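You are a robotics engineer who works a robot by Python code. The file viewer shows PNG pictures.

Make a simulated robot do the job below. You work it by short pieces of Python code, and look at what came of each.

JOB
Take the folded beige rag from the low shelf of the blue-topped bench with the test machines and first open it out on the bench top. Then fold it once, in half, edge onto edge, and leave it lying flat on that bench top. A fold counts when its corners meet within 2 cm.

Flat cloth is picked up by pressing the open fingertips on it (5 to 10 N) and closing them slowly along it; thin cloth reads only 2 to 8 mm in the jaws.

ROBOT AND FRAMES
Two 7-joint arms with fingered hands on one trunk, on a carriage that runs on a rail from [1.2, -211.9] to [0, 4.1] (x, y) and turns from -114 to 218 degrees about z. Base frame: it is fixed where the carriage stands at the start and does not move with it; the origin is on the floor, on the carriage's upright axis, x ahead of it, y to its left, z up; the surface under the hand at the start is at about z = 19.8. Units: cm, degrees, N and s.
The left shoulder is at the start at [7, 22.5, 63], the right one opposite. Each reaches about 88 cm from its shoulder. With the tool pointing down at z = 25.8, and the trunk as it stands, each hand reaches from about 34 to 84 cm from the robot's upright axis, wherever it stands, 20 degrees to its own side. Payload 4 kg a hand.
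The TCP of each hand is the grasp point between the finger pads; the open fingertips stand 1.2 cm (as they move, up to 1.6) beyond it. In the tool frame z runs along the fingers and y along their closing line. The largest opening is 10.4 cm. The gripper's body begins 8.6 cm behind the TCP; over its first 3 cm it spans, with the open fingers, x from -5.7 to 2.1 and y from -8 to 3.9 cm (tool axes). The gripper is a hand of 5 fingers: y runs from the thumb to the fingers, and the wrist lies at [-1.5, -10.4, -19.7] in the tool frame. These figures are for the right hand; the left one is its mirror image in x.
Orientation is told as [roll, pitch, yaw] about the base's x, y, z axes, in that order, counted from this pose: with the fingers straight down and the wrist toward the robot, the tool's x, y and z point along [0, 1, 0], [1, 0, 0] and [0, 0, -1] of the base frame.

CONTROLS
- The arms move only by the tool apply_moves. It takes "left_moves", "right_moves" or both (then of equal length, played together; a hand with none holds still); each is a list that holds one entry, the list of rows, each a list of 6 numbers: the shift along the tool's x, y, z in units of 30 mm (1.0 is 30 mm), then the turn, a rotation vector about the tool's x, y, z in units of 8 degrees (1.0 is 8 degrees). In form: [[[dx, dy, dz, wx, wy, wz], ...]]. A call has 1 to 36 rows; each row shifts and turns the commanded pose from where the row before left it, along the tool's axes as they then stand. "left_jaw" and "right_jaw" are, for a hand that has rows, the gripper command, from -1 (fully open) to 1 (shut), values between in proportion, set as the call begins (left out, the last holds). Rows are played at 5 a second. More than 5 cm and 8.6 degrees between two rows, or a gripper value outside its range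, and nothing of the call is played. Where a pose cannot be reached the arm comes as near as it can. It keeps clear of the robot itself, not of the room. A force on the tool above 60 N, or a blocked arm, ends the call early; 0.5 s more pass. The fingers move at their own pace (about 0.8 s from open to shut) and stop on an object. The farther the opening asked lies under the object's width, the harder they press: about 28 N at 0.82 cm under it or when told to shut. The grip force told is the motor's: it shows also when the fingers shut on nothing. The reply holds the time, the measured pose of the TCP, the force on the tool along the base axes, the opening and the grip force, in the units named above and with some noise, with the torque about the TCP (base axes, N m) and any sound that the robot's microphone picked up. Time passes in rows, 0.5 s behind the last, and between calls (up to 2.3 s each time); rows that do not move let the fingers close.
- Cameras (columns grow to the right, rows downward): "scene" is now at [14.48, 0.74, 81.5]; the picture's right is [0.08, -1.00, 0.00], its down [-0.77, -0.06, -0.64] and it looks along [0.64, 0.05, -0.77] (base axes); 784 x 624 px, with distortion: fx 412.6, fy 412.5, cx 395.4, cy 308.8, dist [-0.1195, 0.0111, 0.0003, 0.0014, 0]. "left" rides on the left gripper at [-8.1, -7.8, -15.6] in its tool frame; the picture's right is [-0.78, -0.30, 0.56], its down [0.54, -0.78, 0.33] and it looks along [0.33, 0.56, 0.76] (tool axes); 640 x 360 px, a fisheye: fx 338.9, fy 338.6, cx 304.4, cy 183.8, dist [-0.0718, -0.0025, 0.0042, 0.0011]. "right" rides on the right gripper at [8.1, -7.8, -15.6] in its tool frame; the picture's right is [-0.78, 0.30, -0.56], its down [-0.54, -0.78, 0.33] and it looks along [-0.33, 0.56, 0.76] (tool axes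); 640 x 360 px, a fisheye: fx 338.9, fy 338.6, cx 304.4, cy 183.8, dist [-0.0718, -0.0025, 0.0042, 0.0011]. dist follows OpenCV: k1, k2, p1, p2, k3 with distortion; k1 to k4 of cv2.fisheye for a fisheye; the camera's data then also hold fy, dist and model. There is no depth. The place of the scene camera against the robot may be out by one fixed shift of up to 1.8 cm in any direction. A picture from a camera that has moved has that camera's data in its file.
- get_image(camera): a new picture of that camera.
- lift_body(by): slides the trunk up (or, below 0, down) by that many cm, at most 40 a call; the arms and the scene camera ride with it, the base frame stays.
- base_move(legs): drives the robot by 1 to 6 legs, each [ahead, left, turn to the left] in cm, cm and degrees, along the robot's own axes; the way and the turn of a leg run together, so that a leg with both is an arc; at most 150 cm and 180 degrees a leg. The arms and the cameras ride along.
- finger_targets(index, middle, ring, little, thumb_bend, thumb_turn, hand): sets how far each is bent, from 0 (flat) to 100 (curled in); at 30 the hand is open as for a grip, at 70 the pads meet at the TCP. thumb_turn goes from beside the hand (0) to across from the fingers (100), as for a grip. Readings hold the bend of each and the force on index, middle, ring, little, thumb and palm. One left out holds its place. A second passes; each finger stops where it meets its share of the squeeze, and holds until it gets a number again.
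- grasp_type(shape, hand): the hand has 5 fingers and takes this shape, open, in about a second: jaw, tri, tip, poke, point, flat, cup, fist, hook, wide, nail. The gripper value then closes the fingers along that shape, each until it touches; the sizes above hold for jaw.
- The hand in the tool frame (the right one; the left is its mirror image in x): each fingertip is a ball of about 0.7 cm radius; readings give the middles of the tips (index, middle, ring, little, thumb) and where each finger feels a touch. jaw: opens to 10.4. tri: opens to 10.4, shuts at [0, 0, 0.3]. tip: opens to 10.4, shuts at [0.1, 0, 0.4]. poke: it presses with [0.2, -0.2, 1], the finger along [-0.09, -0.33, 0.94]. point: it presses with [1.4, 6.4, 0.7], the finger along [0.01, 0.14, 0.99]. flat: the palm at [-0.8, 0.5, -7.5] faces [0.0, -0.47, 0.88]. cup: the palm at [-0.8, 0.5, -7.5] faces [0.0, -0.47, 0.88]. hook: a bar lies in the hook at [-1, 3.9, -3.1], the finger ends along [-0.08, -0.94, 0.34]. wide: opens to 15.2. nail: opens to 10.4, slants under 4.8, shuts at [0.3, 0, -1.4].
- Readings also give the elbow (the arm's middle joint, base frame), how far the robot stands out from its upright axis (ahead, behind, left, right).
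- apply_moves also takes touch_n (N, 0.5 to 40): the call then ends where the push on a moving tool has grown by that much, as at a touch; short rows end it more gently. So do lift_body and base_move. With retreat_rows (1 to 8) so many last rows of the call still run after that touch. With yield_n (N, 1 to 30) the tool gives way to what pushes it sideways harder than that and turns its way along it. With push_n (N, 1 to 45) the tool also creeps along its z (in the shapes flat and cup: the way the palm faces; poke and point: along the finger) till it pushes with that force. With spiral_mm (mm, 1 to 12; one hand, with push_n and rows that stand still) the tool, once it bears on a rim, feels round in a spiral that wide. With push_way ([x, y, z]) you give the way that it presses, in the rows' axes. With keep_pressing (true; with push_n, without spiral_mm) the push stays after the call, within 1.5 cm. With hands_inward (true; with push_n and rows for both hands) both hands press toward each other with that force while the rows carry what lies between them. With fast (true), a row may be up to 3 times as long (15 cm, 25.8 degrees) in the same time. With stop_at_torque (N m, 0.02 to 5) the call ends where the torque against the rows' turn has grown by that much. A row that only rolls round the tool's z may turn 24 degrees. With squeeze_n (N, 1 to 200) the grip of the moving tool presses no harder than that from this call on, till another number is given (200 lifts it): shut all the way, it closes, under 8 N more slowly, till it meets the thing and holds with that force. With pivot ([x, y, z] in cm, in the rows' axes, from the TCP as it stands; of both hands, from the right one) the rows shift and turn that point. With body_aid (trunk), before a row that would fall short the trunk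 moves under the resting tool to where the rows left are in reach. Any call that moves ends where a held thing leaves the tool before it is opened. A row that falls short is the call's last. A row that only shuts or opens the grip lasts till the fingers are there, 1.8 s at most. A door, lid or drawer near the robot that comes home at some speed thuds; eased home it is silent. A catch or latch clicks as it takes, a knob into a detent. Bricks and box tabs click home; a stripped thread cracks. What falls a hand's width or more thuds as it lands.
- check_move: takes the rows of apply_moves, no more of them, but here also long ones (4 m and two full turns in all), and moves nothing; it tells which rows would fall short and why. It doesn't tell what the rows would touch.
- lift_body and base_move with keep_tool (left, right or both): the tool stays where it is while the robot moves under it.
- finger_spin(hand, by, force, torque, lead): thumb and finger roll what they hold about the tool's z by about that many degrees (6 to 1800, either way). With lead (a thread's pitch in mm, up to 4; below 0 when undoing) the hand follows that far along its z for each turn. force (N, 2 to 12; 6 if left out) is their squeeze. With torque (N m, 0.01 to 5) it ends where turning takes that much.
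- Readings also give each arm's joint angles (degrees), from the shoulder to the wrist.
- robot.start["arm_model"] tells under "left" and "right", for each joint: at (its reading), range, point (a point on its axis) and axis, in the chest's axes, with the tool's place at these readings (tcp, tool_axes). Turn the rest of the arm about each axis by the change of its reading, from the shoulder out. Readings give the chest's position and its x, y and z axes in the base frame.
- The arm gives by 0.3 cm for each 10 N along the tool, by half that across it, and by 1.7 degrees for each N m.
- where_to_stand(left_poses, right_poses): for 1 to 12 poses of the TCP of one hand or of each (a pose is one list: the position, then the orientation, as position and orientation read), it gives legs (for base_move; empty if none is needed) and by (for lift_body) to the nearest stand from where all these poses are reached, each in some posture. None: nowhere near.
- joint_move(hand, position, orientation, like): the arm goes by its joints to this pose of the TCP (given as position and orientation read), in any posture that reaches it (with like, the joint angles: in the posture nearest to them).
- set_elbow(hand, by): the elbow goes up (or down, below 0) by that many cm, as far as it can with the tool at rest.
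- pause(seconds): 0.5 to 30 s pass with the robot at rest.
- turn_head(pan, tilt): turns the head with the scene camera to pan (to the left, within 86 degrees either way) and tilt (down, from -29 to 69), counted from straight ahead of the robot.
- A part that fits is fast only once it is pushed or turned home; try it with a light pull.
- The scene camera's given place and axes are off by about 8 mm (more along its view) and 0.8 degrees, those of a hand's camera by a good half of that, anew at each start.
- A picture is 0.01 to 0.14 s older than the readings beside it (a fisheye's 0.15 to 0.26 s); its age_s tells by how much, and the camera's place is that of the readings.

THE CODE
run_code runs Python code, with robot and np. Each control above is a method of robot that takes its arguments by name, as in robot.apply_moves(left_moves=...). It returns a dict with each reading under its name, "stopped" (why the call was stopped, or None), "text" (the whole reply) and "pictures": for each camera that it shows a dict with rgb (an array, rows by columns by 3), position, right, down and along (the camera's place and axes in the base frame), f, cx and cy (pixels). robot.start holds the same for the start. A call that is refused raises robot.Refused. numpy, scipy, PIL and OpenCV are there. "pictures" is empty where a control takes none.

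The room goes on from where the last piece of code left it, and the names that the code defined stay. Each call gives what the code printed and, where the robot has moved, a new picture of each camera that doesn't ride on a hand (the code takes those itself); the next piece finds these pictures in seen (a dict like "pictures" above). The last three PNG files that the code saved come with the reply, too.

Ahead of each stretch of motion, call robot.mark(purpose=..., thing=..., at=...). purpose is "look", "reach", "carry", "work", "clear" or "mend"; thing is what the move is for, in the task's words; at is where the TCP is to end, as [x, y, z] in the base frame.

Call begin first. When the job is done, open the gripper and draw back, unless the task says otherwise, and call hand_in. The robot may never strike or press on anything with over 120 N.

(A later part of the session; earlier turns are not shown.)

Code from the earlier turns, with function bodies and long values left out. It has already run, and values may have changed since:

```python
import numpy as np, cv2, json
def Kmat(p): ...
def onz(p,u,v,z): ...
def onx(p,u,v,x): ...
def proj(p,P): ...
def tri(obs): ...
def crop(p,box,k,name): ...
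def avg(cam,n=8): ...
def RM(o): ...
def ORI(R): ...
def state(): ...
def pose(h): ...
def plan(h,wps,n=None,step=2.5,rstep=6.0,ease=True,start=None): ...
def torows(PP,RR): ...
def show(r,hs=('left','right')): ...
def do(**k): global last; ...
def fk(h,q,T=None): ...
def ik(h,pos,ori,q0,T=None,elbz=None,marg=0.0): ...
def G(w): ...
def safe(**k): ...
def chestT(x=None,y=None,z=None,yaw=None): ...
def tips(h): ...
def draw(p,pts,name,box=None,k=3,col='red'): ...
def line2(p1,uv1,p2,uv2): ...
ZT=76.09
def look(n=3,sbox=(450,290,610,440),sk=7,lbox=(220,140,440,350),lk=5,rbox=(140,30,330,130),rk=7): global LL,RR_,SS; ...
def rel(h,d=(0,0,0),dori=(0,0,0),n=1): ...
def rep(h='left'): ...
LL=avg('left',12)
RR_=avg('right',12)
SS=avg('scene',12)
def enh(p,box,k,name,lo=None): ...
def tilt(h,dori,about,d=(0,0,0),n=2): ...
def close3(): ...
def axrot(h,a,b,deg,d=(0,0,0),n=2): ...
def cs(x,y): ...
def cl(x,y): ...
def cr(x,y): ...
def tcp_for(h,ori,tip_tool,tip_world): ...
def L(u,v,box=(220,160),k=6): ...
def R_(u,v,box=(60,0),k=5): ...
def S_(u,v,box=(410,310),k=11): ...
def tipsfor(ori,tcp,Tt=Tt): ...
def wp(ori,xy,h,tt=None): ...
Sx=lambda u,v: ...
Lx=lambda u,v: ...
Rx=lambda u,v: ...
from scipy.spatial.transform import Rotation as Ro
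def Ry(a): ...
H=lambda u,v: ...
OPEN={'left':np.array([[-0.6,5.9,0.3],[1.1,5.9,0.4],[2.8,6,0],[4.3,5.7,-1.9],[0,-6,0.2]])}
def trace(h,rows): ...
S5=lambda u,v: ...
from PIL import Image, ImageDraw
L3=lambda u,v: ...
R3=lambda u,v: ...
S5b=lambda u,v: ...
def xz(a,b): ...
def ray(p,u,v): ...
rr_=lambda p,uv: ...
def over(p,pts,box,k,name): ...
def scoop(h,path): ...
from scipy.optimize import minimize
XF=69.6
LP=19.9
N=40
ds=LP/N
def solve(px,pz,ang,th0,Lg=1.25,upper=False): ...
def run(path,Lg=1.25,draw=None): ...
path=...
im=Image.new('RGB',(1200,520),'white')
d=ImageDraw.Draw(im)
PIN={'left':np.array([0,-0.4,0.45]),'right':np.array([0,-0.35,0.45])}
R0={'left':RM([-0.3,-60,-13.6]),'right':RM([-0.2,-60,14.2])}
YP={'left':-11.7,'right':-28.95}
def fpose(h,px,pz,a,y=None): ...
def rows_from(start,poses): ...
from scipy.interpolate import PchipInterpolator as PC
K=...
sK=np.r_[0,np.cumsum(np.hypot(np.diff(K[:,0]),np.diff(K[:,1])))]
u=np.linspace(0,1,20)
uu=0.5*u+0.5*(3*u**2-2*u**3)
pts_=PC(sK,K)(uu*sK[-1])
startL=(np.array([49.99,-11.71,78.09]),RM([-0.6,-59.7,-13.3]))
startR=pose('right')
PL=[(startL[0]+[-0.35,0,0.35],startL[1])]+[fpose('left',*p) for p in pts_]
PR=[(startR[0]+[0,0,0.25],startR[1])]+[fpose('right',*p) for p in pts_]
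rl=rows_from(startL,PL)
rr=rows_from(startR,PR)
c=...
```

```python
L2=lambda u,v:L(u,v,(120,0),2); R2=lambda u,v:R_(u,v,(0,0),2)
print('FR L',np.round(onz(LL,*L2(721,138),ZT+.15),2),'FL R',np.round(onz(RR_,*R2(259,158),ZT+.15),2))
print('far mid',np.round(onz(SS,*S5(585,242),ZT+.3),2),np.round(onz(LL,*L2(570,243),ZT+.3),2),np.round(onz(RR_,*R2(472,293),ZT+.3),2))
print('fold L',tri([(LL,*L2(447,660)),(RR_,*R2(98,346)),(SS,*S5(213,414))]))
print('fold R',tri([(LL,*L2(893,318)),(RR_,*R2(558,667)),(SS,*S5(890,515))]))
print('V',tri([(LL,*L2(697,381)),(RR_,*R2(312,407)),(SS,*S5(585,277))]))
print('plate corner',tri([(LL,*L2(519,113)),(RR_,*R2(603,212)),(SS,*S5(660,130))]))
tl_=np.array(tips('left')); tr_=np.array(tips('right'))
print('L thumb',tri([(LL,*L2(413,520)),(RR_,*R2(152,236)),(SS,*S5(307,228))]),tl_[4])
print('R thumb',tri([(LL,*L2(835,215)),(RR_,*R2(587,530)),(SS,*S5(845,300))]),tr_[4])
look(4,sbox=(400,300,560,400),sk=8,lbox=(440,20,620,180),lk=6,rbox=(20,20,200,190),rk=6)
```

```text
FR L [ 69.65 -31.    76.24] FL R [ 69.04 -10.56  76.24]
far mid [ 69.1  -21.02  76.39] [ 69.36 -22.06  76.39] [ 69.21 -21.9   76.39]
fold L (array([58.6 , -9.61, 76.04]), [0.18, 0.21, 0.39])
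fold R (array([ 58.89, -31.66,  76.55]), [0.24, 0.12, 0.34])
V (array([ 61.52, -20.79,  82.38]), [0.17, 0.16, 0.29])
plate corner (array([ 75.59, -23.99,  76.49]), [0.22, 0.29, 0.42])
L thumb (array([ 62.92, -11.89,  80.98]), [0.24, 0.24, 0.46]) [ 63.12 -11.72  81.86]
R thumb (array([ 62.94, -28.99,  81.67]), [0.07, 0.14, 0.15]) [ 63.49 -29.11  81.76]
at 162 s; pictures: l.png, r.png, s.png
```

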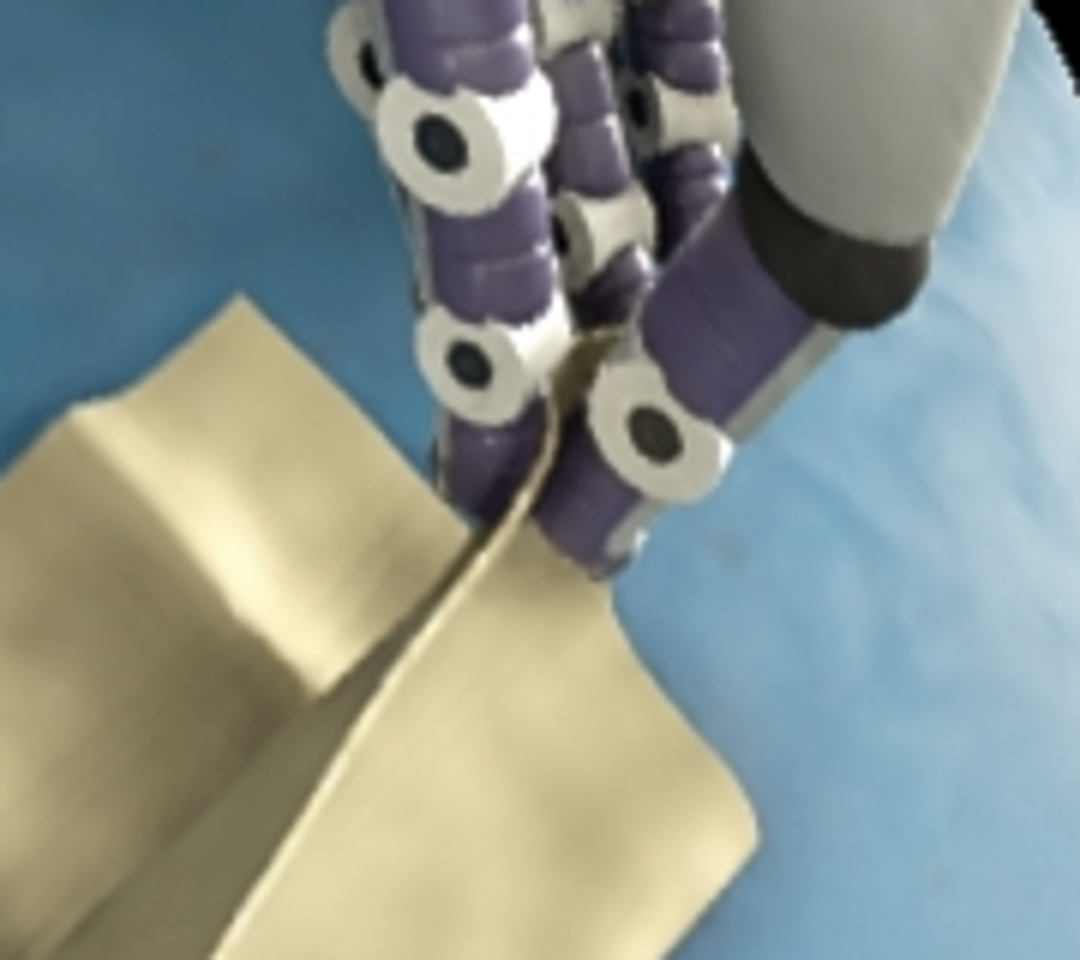

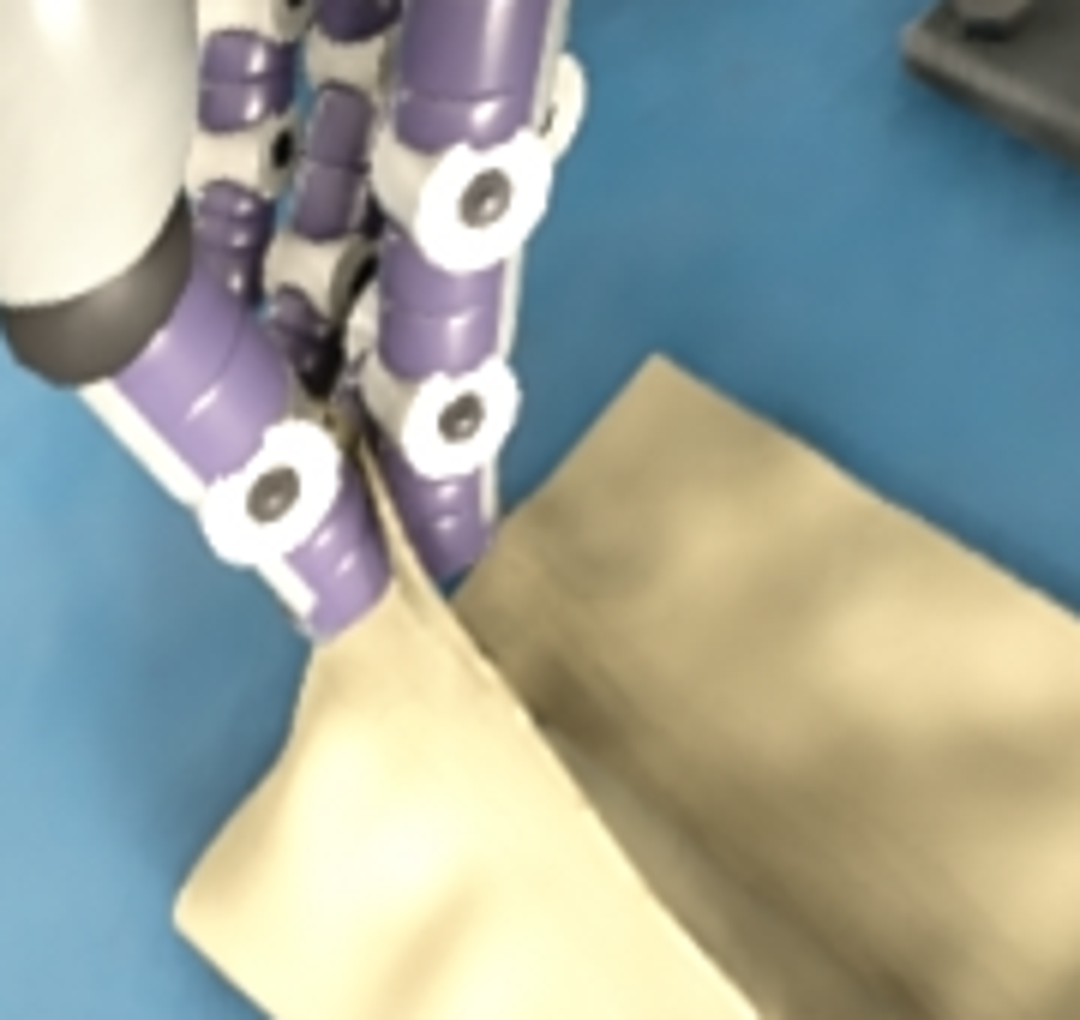

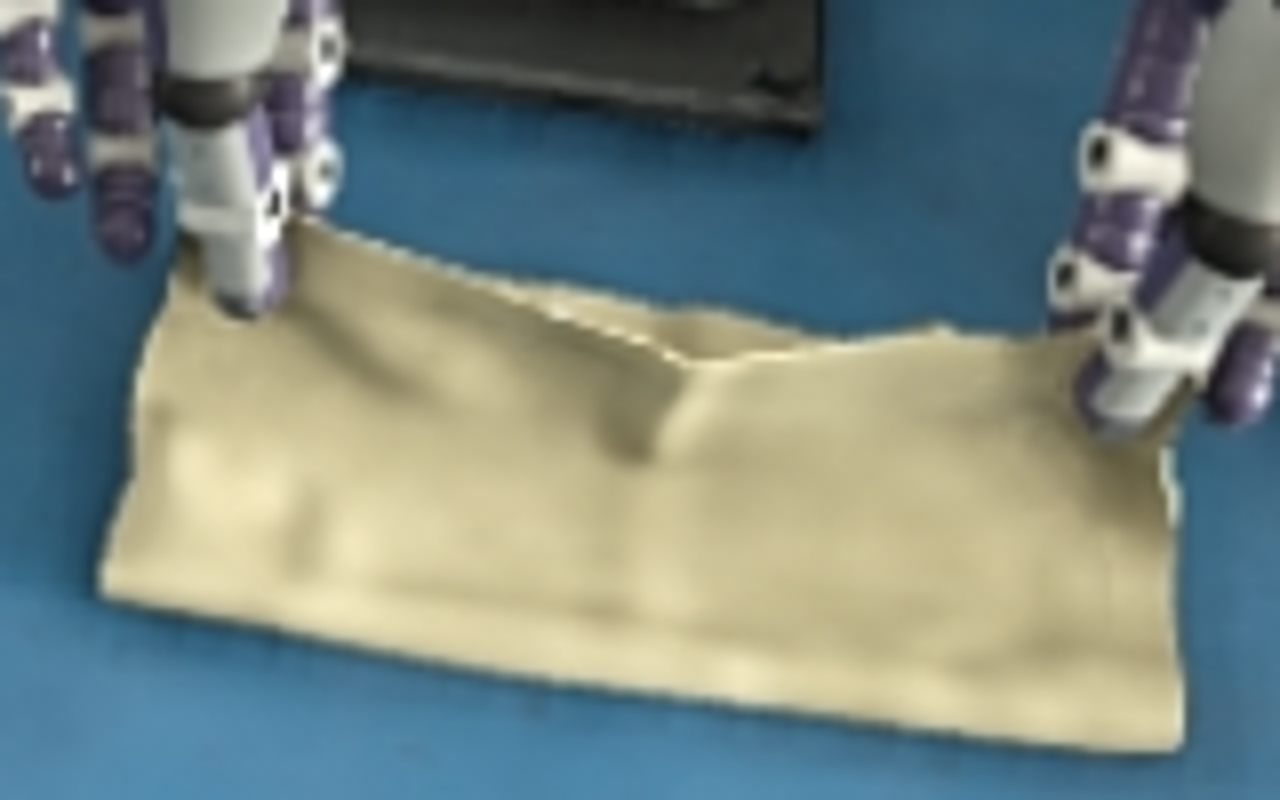

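```python
K=np.array([(63.7,5.6,77,0),(64.7,4.6,76,0.15),(65.6,3.6,75,0.27),(66.35,2.65,74,0.3),(66.9,1.8,73,0.3)])
sK=np.r_[0,np.cumsum(np.hypot(np.diff(K[:,0]),np.diff(K[:,1])))]
u=np.linspace(0,1,10)[1:]; uu=0.5*u+0.5*(3*u**2-2*u**3)
pts_=PC(sK,K)(uu*sK[-1])
PL2=[fpose('left',p[0]+0.1*k,p[1],p[2],YP['left']+p[3]) for p,k in zip(pts_,uu)]; PR2=[fpose('right',p[0]-0.1*k,p[1]+0.1*k,p[2],YP['right']-p[3]) for p,k in zip(pts_,uu)]
rl=rows_from(PL[-1],PL2); rr=rows_from(PR[-1],PR2)
robot.mark(purpose='work',thing='beige rag (fold it in half)',at=[float(x) for x in PL2[-1][0]])
safe(left=rl,right=rr)
look(4,sbox=(400,300,560,400),sk=8,lbox=(200,0,640,360),lk=3,rbox=(0,0,440,360),rk=3)
rep('left'); rep('right')
```

```text
t 164.6 stopped None
left pos [67.45, -11.35, 78.2] ori [-14.0, 16.4, -7.0] F [-0.8, -1.5, 0.2] w 0.0 gf 4.5 ff [0.1, 0.1, 0.0, 0.1, 0.1, 0.1] 
   elbow [37.24, 13.11, 96.65] q [64.4, 17.9, -60.5, 63.7, 57.9, -72.4, 37.0]
[69.0, 71.0, 72.0, 72.0, 70.0, 100.0] None [0.02, 0.01, 0.0] 
 [[ 67.61 -12.12   1.11]
 [ 67.49 -10.26   0.76]
 [ 67.55  -8.68   0.76]
 [ 68.24  -7.1    1.6 ]
 [ 66.53 -11.41   1.26]]
t 164.6 stopped None
right pos [67.29, -29.22, 78.25] ori [14.7, 16.2, 7.5] F [-0.5, 0.9, 0.6] w 0.01 gf 10.3 ff [0.0, 0.1, 0.0, 0.0, 0.1, 0.0] 
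   elbow [35.48, -52.29, 96.03] q [62.0, 23.5, -56.6, 66.4, 59.4, -73.0, 32.2]
[70.0, 71.0, 72.0, 72.0, 70.0, 100.0] None [-0.02, 0.0, 0.02] 
 [[ 67.37 -28.54   1.17]
 [ 67.39 -30.07   0.65]
 [ 67.39 -31.96   0.7 ]
 [ 68.1  -33.59   1.5 ]
 [ 66.48 -29.3    1.27]]
at 165 s; pictures: scene, l.png, r.png, s.png
```

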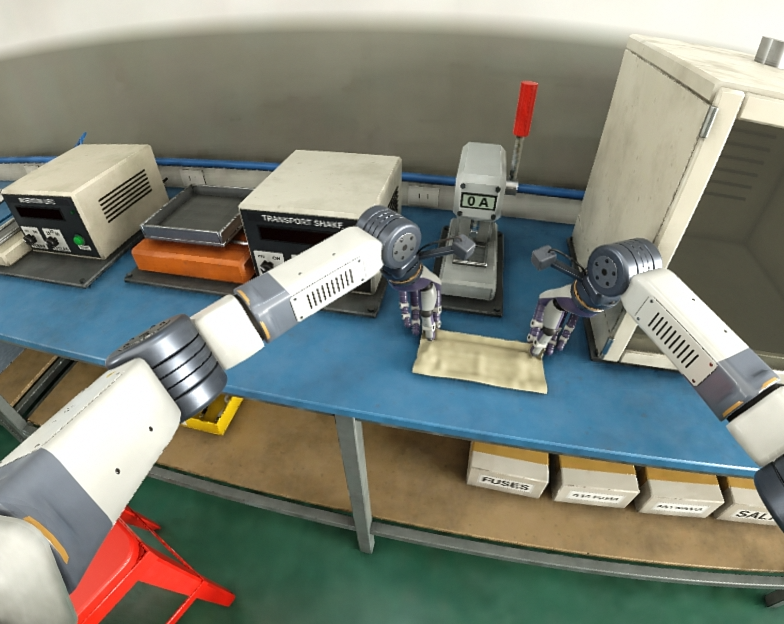

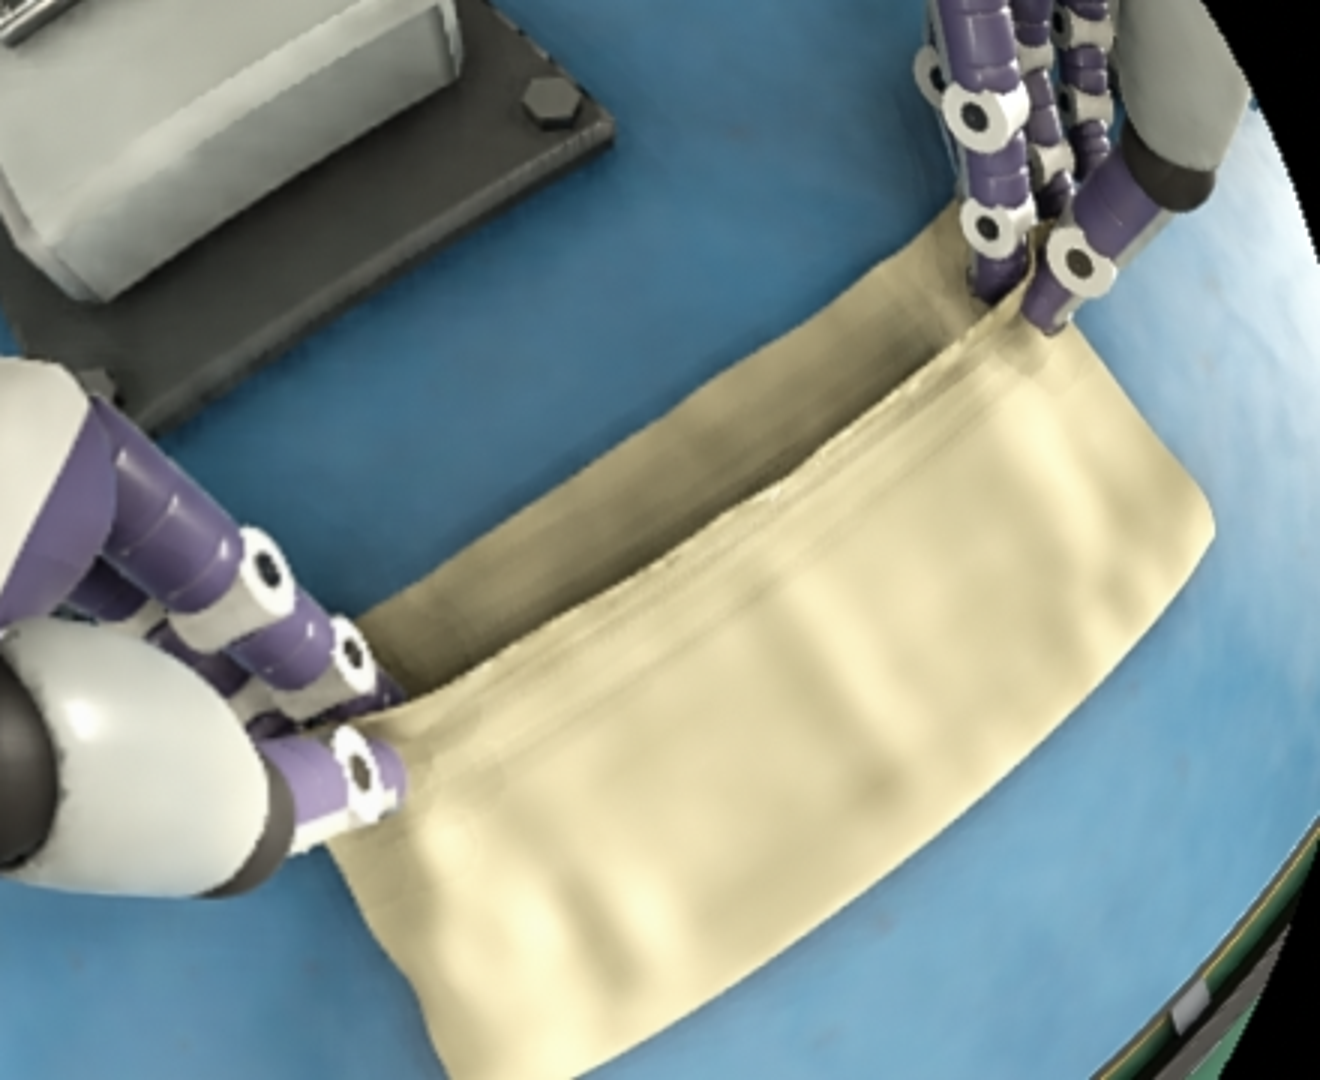

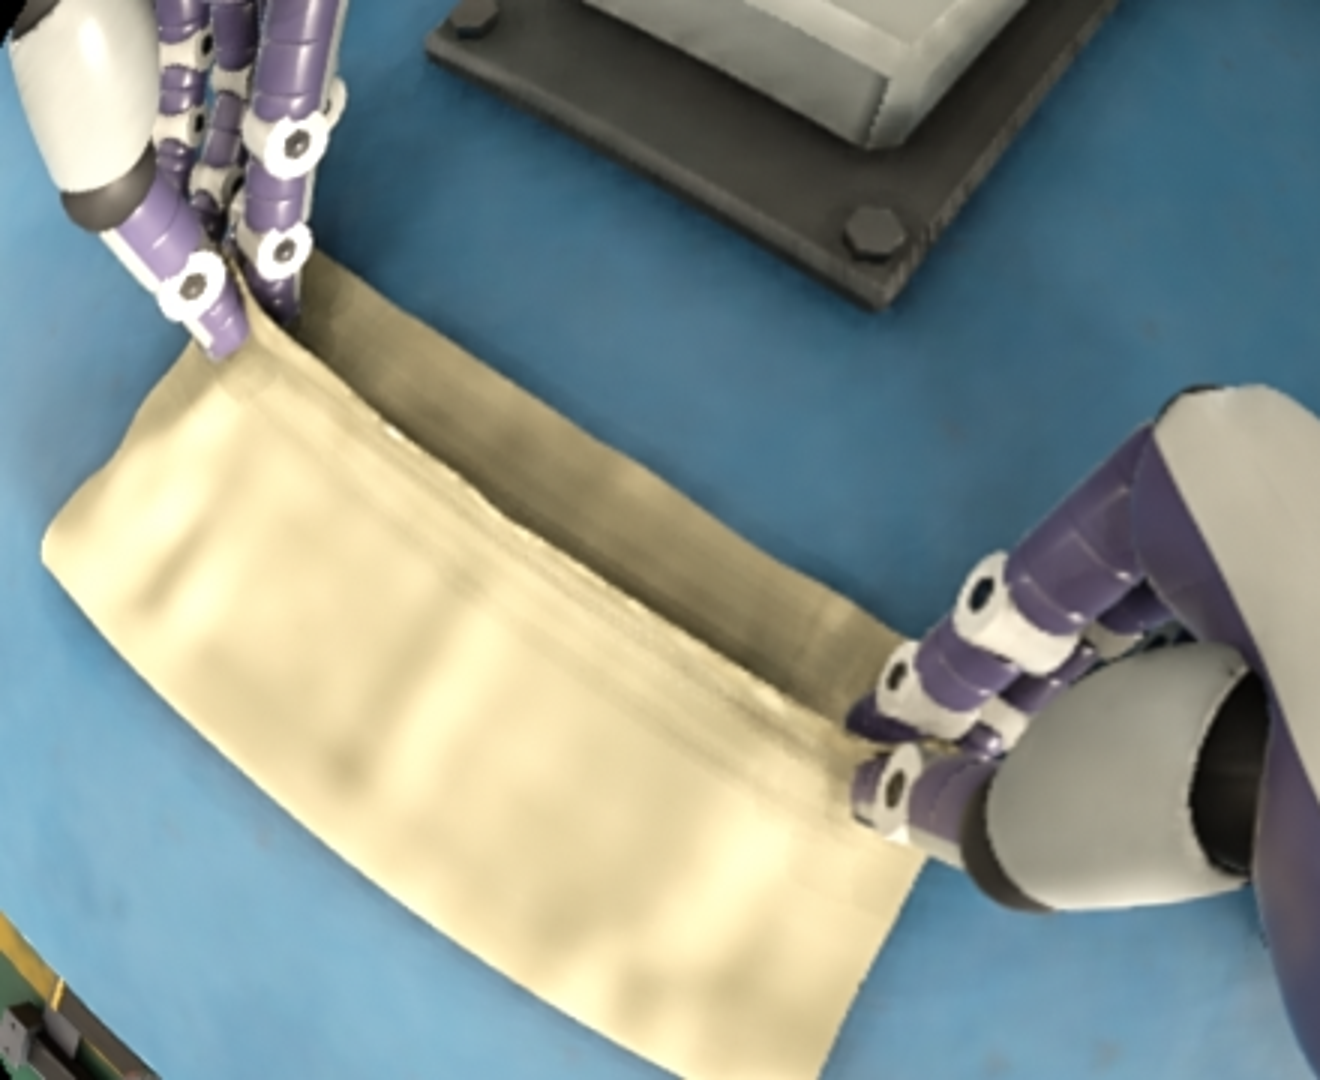

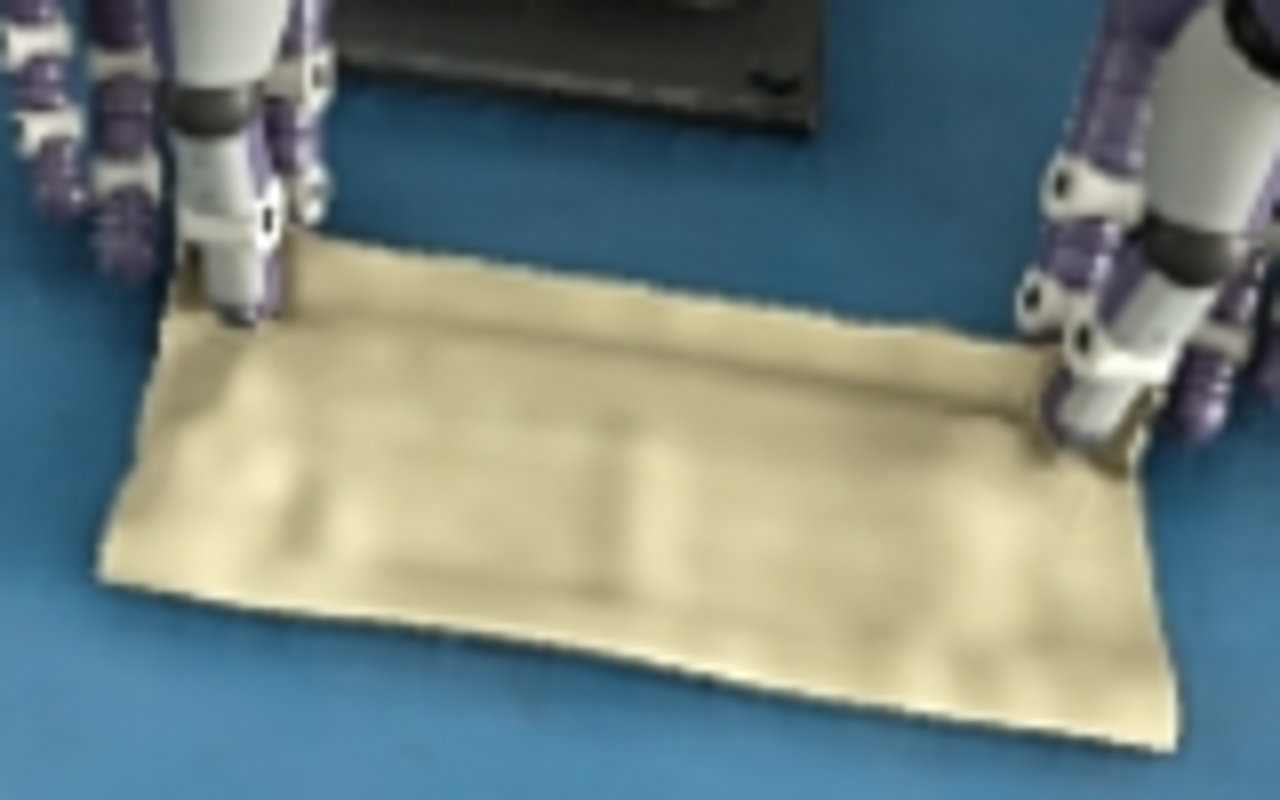

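```python
S8=lambda u,v:S_(u,v,(400,300),8)
print('edge mid',xz(rr_(SS,S8(660,292)),rr_(LL,L3(778,485))),xz(rr_(SS,S8(660,292)),rr_(RR_,R3(500,512))))
for uv in [(400,592),(660,418),(880,263)]: print('far L',np.round(onz(LL,*L3(*uv),ZT+.2),2))
for uv in [(340,262),(620,452),(890,630)]: print('far R',np.round(onz(RR_,*R3(*uv),ZT+.2),2))
for uv in [(600,1062),(900,865),(1150,620)]: print('fold L',np.round(onz(LL,*L3(*uv),ZT+.5),2))
for uv in [(70,595),(350,860),(650,1060)]: print('fold R',np.round(onz(RR_,*R3(*uv),ZT+.5),2))
for uv in [(110,582),(640,662),(1165,750)]: print('fold S',np.round(onz(SS,*S8(*uv),ZT+.3),2))
print('side L',np.round(onz(SS,*S8(165,320),ZT+.5),2),np.round(onz(SS,*S8(100,570),ZT+.5),2),'side R',np.round(onz(SS,*S8(1138,480),ZT+.5),2),np.round(onz(SS,*S8(1178,735),ZT+.5),2))
```

```text
edge mid (array([ 66.43, -19.96,  79.33]), array([ 66.43, -20.98,  79.33])) (array([ 66.31, -19.95,  79.44]), array([ 66.31, -20.73,  79.44]))
far L [ 69.37 -14.06  76.29]
far L [ 69.43 -20.71  76.29]
far L [ 69.51 -27.7   76.29]
far R [ 69.21 -12.49  76.29]
far R [ 69.24 -21.22  76.29]
far R [ 69.21 -28.05  76.29]
fold L [ 58.75 -12.62  76.59]
fold L [ 58.69 -19.86  76.59]
fold L [ 58.88 -28.37  76.59]
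fold R [ 58.8  -11.46  76.59]
fold R [ 58.82 -21.1   76.59]
fold R [ 58.81 -28.38  76.59]
fold S [58.6  -9.49 76.39]
fold S [ 58.73 -20.42  76.39]
fold S [ 58.55 -31.    76.39]
side L [66.05 -9.39 76.59] [58.71 -9.25 76.59] side R [ 65.61 -30.71  76.59] [ 58.82 -31.22  76.59]
at 165 s; pictures: none, as the robot has not moved
```

```python
robot.mark(purpose='clear',thing='folded rag',at=[69.2,-11.4,82.5])
def lin(h,ds_):
    P,R=pose(h); return [[float(x) for x in np.r_[R.T@np.array(d,float)/3.0,0,0,0]] for d in ds_]
D=[(0,0,0),(0,0,0),(0.25,0,0.1),(0.4,0,0.25),(0.45,0,0.35),(0.45,0,0.5),(0.3,0,0.7),(0.1,0,0.9),(-0.1,0,0.9),(-0.1,0,0.6)]
do(left=lin('left',D),right=lin('right',D),left_jaw=G(1.6),right_jaw=G(1.6))
look(4,sbox=(400,300,560,400),sk=8,lbox=(160,0,640,360),lk=3,rbox=(0,0,480,360),rk=3)
rep('left'); rep('right')
```

```text
t 167.8 stopped None
left pos [69.16, -11.42, 82.41] ori [-14.0, 16.4, -7.0] F [0.5, -0.7, 0.7] w 1.52 gf 0.0 ff [0.0, 0.0, 0.1, 0.1, 0.1, 0.1] 
   elbow [38.51, 12.58, 99.51] q [69.8, 16.2, -60.5, 59.5, 60.9, -75.1, 35.3]
[64.0, 63.0, 64.0, 64.0, 64.0, 100.0] None [-0.01, 0.04, -0.03] 
 [[ 70.5  -12.26   5.05]
 [ 70.61 -10.54   4.57]
 [ 70.84  -8.88   4.47]
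 [ 71.4   -7.27   5.35]
 [ 67.55 -11.32   5.85]]
t 167.8 stopped None
right pos [69.12, -29.36, 82.61] ori [14.7, 16.2, 7.5] F [-0.3, -0.2, 0.2] w 1.73 gf 0.1 ff [0.0, 0.0, 0.1, 0.1, 0.1, 0.0] 
   elbow [37.15, -51.55, 98.45] q [66.9, 21.6, -55.1, 62.5, 60.9, -76.7, 30.3]
[64.0, 64.0, 64.0, 64.0, 63.0, 100.0] None [0.0, 0.02, 0.0] 
 [[ 70.42 -28.4    5.17]
 [ 70.45 -30.13   4.81]
 [ 70.71 -31.88   4.7 ]
 [ 71.29 -33.45   5.43]
 [ 67.44 -29.52   5.98]]
at 168 s; pictures: scene, l.png, r.png, s.png
```

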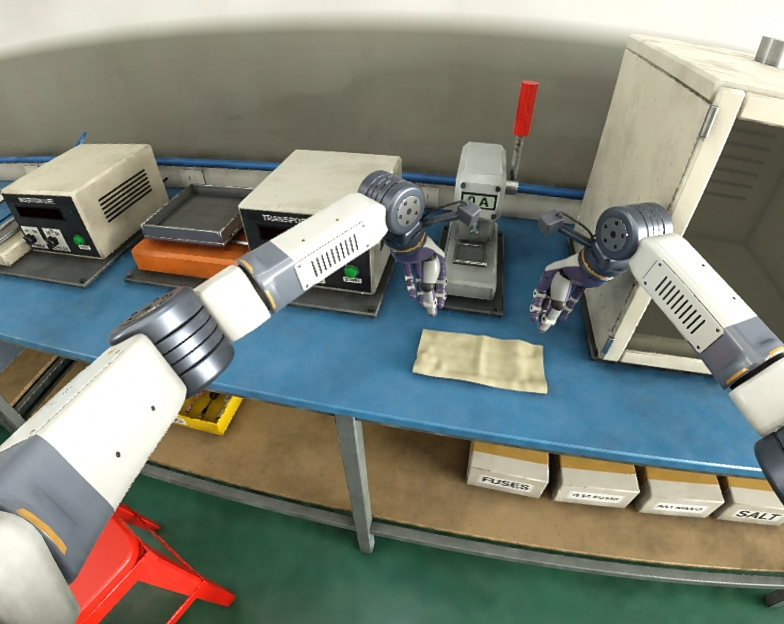

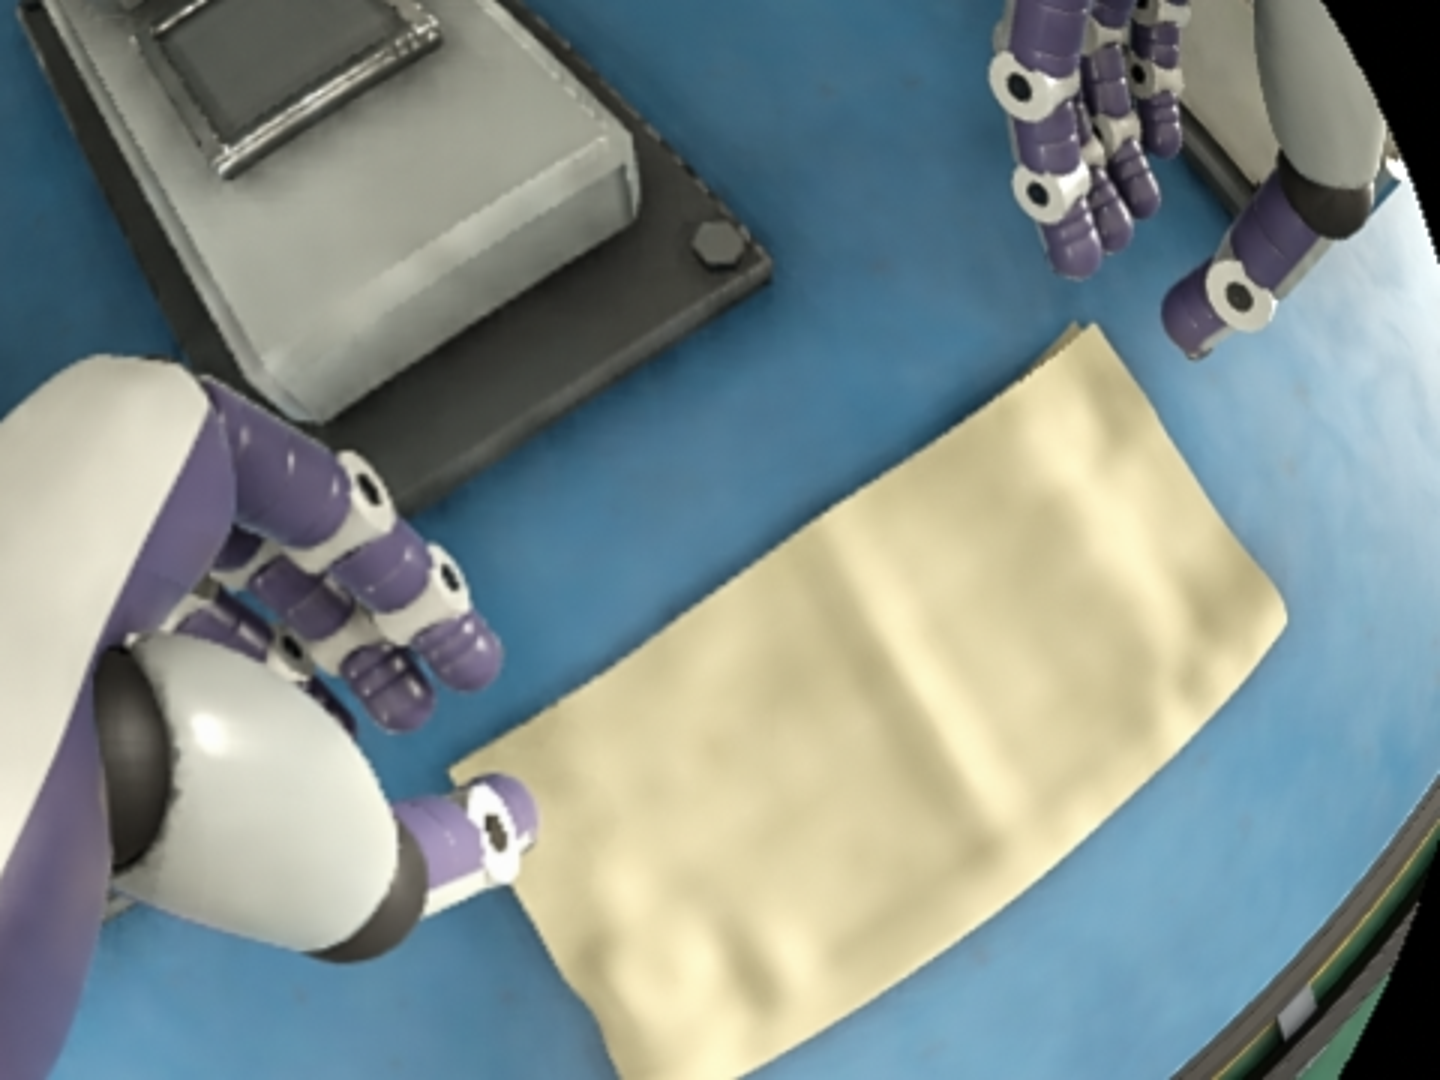

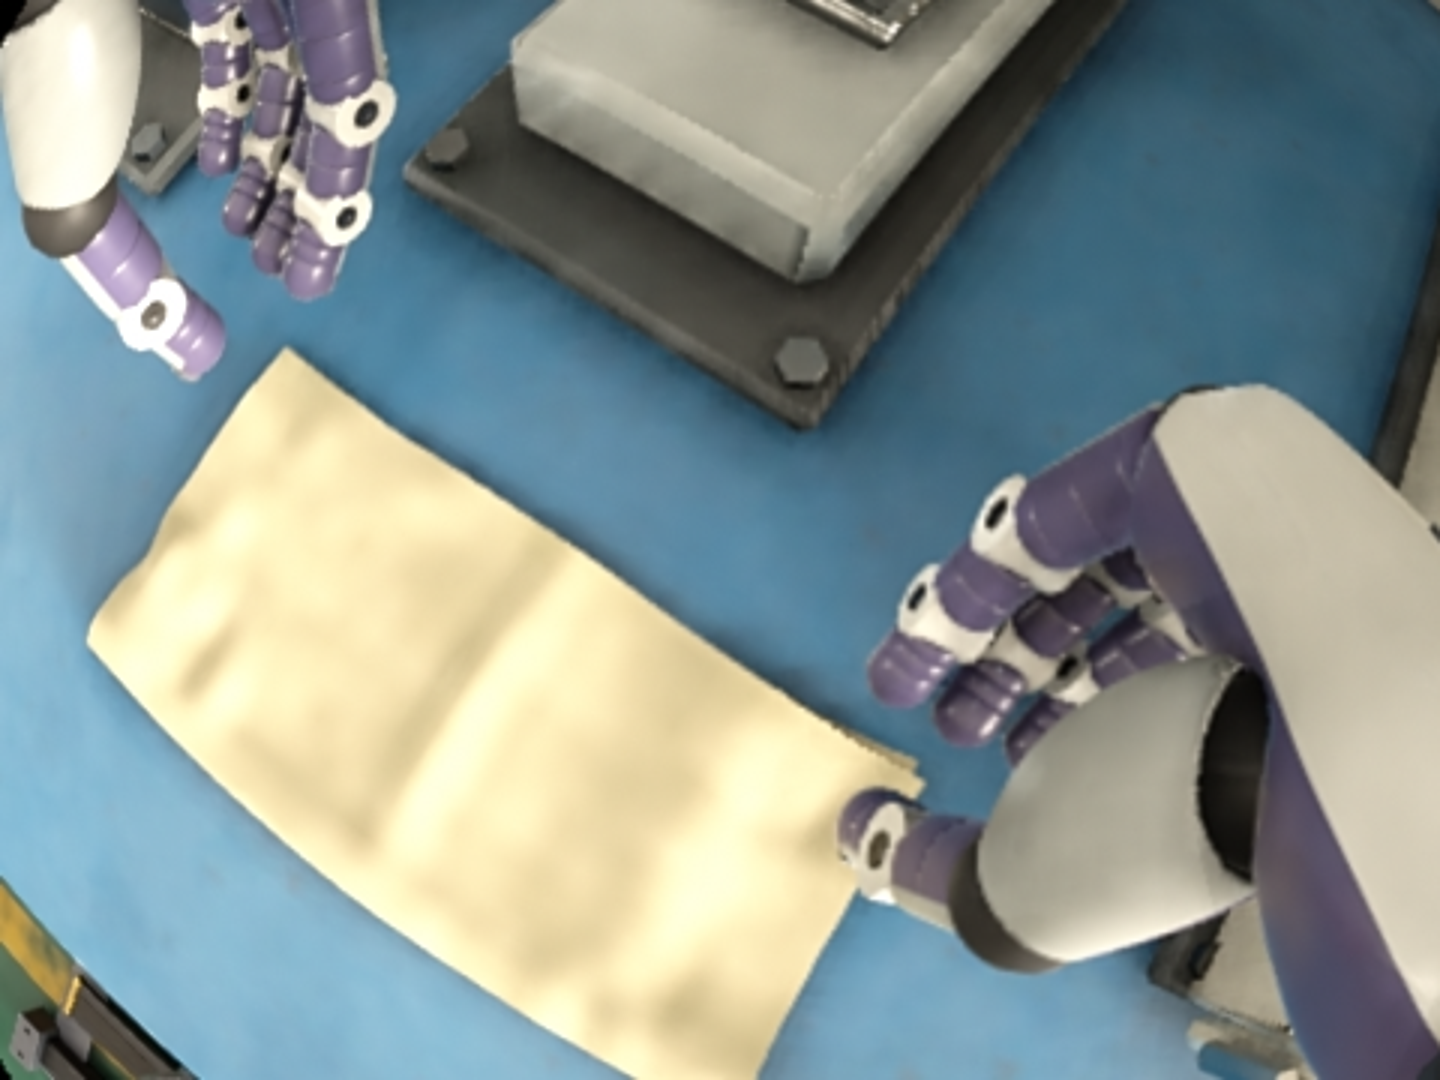

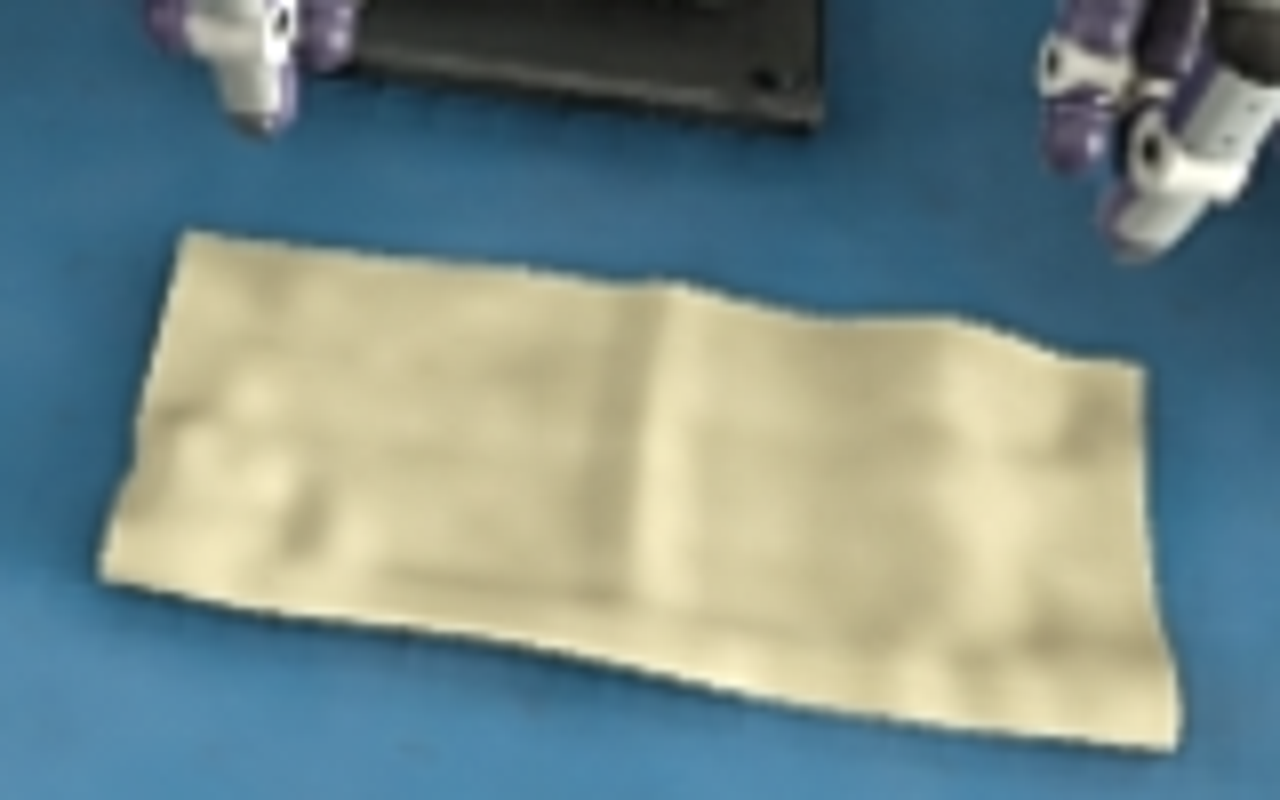

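```python
L4=lambda u,v:L(u,v,(160,0),3)
print('right upper',tri([(LL,*L4(1093,322)),(RR_,*R3(924,785))]),'lower',tri([(LL,*L4(1075,321)),(RR_,*R3(917,765))]))
print('left upper',tri([(LL,*L4(448,770)),(RR_,*R3(287,346))]),'scene',np.round(onz(SS,*S8(184,230),ZT+.4),2),'lower was 68.99 -9.39; right cam',np.round(onz(RR_,*R3(287,346),ZT+.4),2),'was 69.04 -10.56')
WL=[(np.array([65.0,-10.5,85.5]),[-10,6,-10]),(np.array([56.0,-7.0,88.5]),[-3,-14,-14]),(np.array([48.0,-3.5,89.0]),[0,-28,-16])]
WR=[(np.array([65.0,-29.5,85.5]),[10,6,10]),(np.array([56.0,-31.5,88.5]),[3,-14,14]),(np.array([48.0,-34.5,89.0]),[0,-28,16])]
rl=plan('left',WL,n=14); rr=plan('right',WR,n=14)
for (P_,R_w) in trace('left',rl)[:4]: print(np.round(P_,1),'tip',np.round(P_+R_w@OPEN['left'][0],1),'knuckle',np.round(P_+R_w@[-1,7.4,-3],1))
print(robot.check_move(left_moves=[[list(map(float,r)) for r in rl]],right_moves=[[list(map(float,r)) for r in rr]])['text'][:200])
```

```text
right upper (array([ 69.22, -31.39,  76.69]), [0.08, 0.08]) lower (array([ 69.6 , -31.03,  76.43]), [0.08, 0.08])
left upper (array([69.37, -9.62, 75.37]), [0.01, 0.01]) scene [68.98 -9.34 76.49] lower was 68.99 -9.39; right cam [ 69.22 -10.33  76.49] was 69.04 -10.56
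[ 68.3 -11.3  83.2] tip [ 73.8 -12.7  81.6] knuckle [ 76.1 -12.6  84.4]
[ 67.2 -11.   84.1] tip [ 72.8 -12.5  82.8] knuckle [ 74.9 -12.5  85.7]
[ 65.9 -10.7  85. ] tip [ 71.5 -12.3  84. ] knuckle [ 73.5 -12.4  87. ]
[ 64.4 -10.3  85.8] tip [ 70.1 -12.   85.1] knuckle [ 71.8 -12.2  88.3]
every row is in reach
left fingertips at the last pose, as now bent (base frame): [[49.3, -4.4, 89.4], [49.8, -2.8, 89.4], [50.1, -1.1, 89.8], [50.0, 0.4, 91.0], [46.8, -3.0, 88.0]]
right fingertips a
at 168 s; pictures: scene
```

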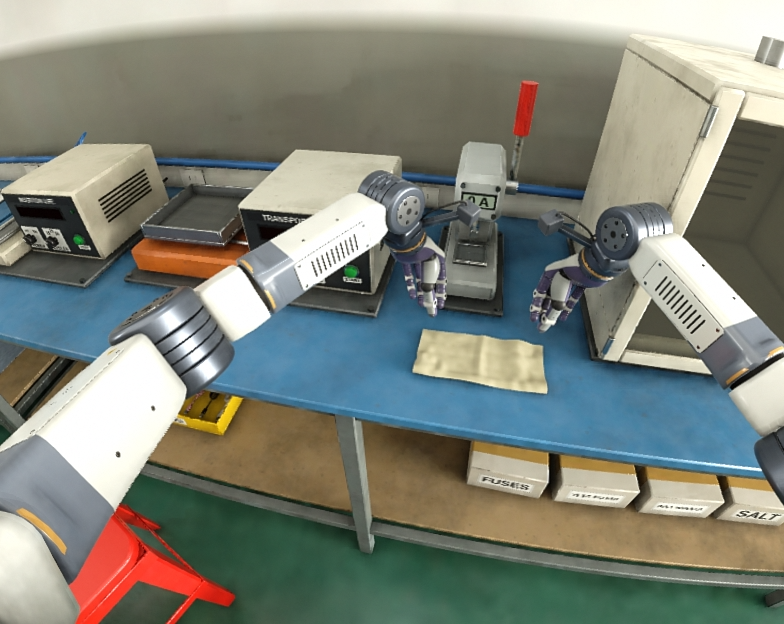

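```python
robot.mark(purpose='clear',thing='folded rag',at=[48.0,-3.5,89.0])
do(left=rl,right=rr,left_jaw=-1,right_jaw=-1)
look(5,sbox=(390,295,570,415),sk=7,lbox=(280,20,600,300),lk=4,rbox=(40,20,360,300),rk=4)
rep('left'); rep('right')
```

```text
t 171.1 stopped None
left pos [48.08, -3.39, 88.96] ori [0.2, -28.3, -16.2] F [-0.3, -0.1, 0.1] w 9.88 gf 0.1 ff [0.0, 0.0, 0.0, 0.0, 0.0, 0.0] 
   elbow [20.58, 33.31, 97.36] q [44.5, 60.1, -61.9, 142.4, 8.8, -66.3, 67.4]
[30.0, 30.0, 30.0, 32.0, 33.0, 97.0] None [0.01, 0.02, 0.0] 
 [[52.89 -5.41 14.62]
 [53.61 -3.83 14.67]
 [53.79 -2.12 14.98]
 [53.1  -0.35 16.36]
 [43.24 -1.99  9.2 ]]
t 171.1 stopped None
right pos [48.11, -34.46, 89.06] ori [-0.2, -27.7, 16.0] F [0.3, 0.3, -1.3] w 9.78 gf 0.0 ff [0.0, 0.1, 0.0, 0.0, 0.0, 0.0] 
   elbow [18.48, -70.12, 97.81] q [38.7, 64.1, -54.9, 142.6, 11.4, -62.5, 65.0]
[30.0, 30.0, 30.0, 30.0, 34.0, 97.0] None [0.04, 0.01, 0.02] 
 [[ 53.02 -32.47  14.67]
 [ 53.59 -34.02  14.72]
 [ 54.05 -35.66  15.13]
 [ 53.3  -37.51  16.6 ]
 [ 43.02 -35.84   9.3 ]]
at 172 s; pictures: scene, l.png, r.png, s.png
```

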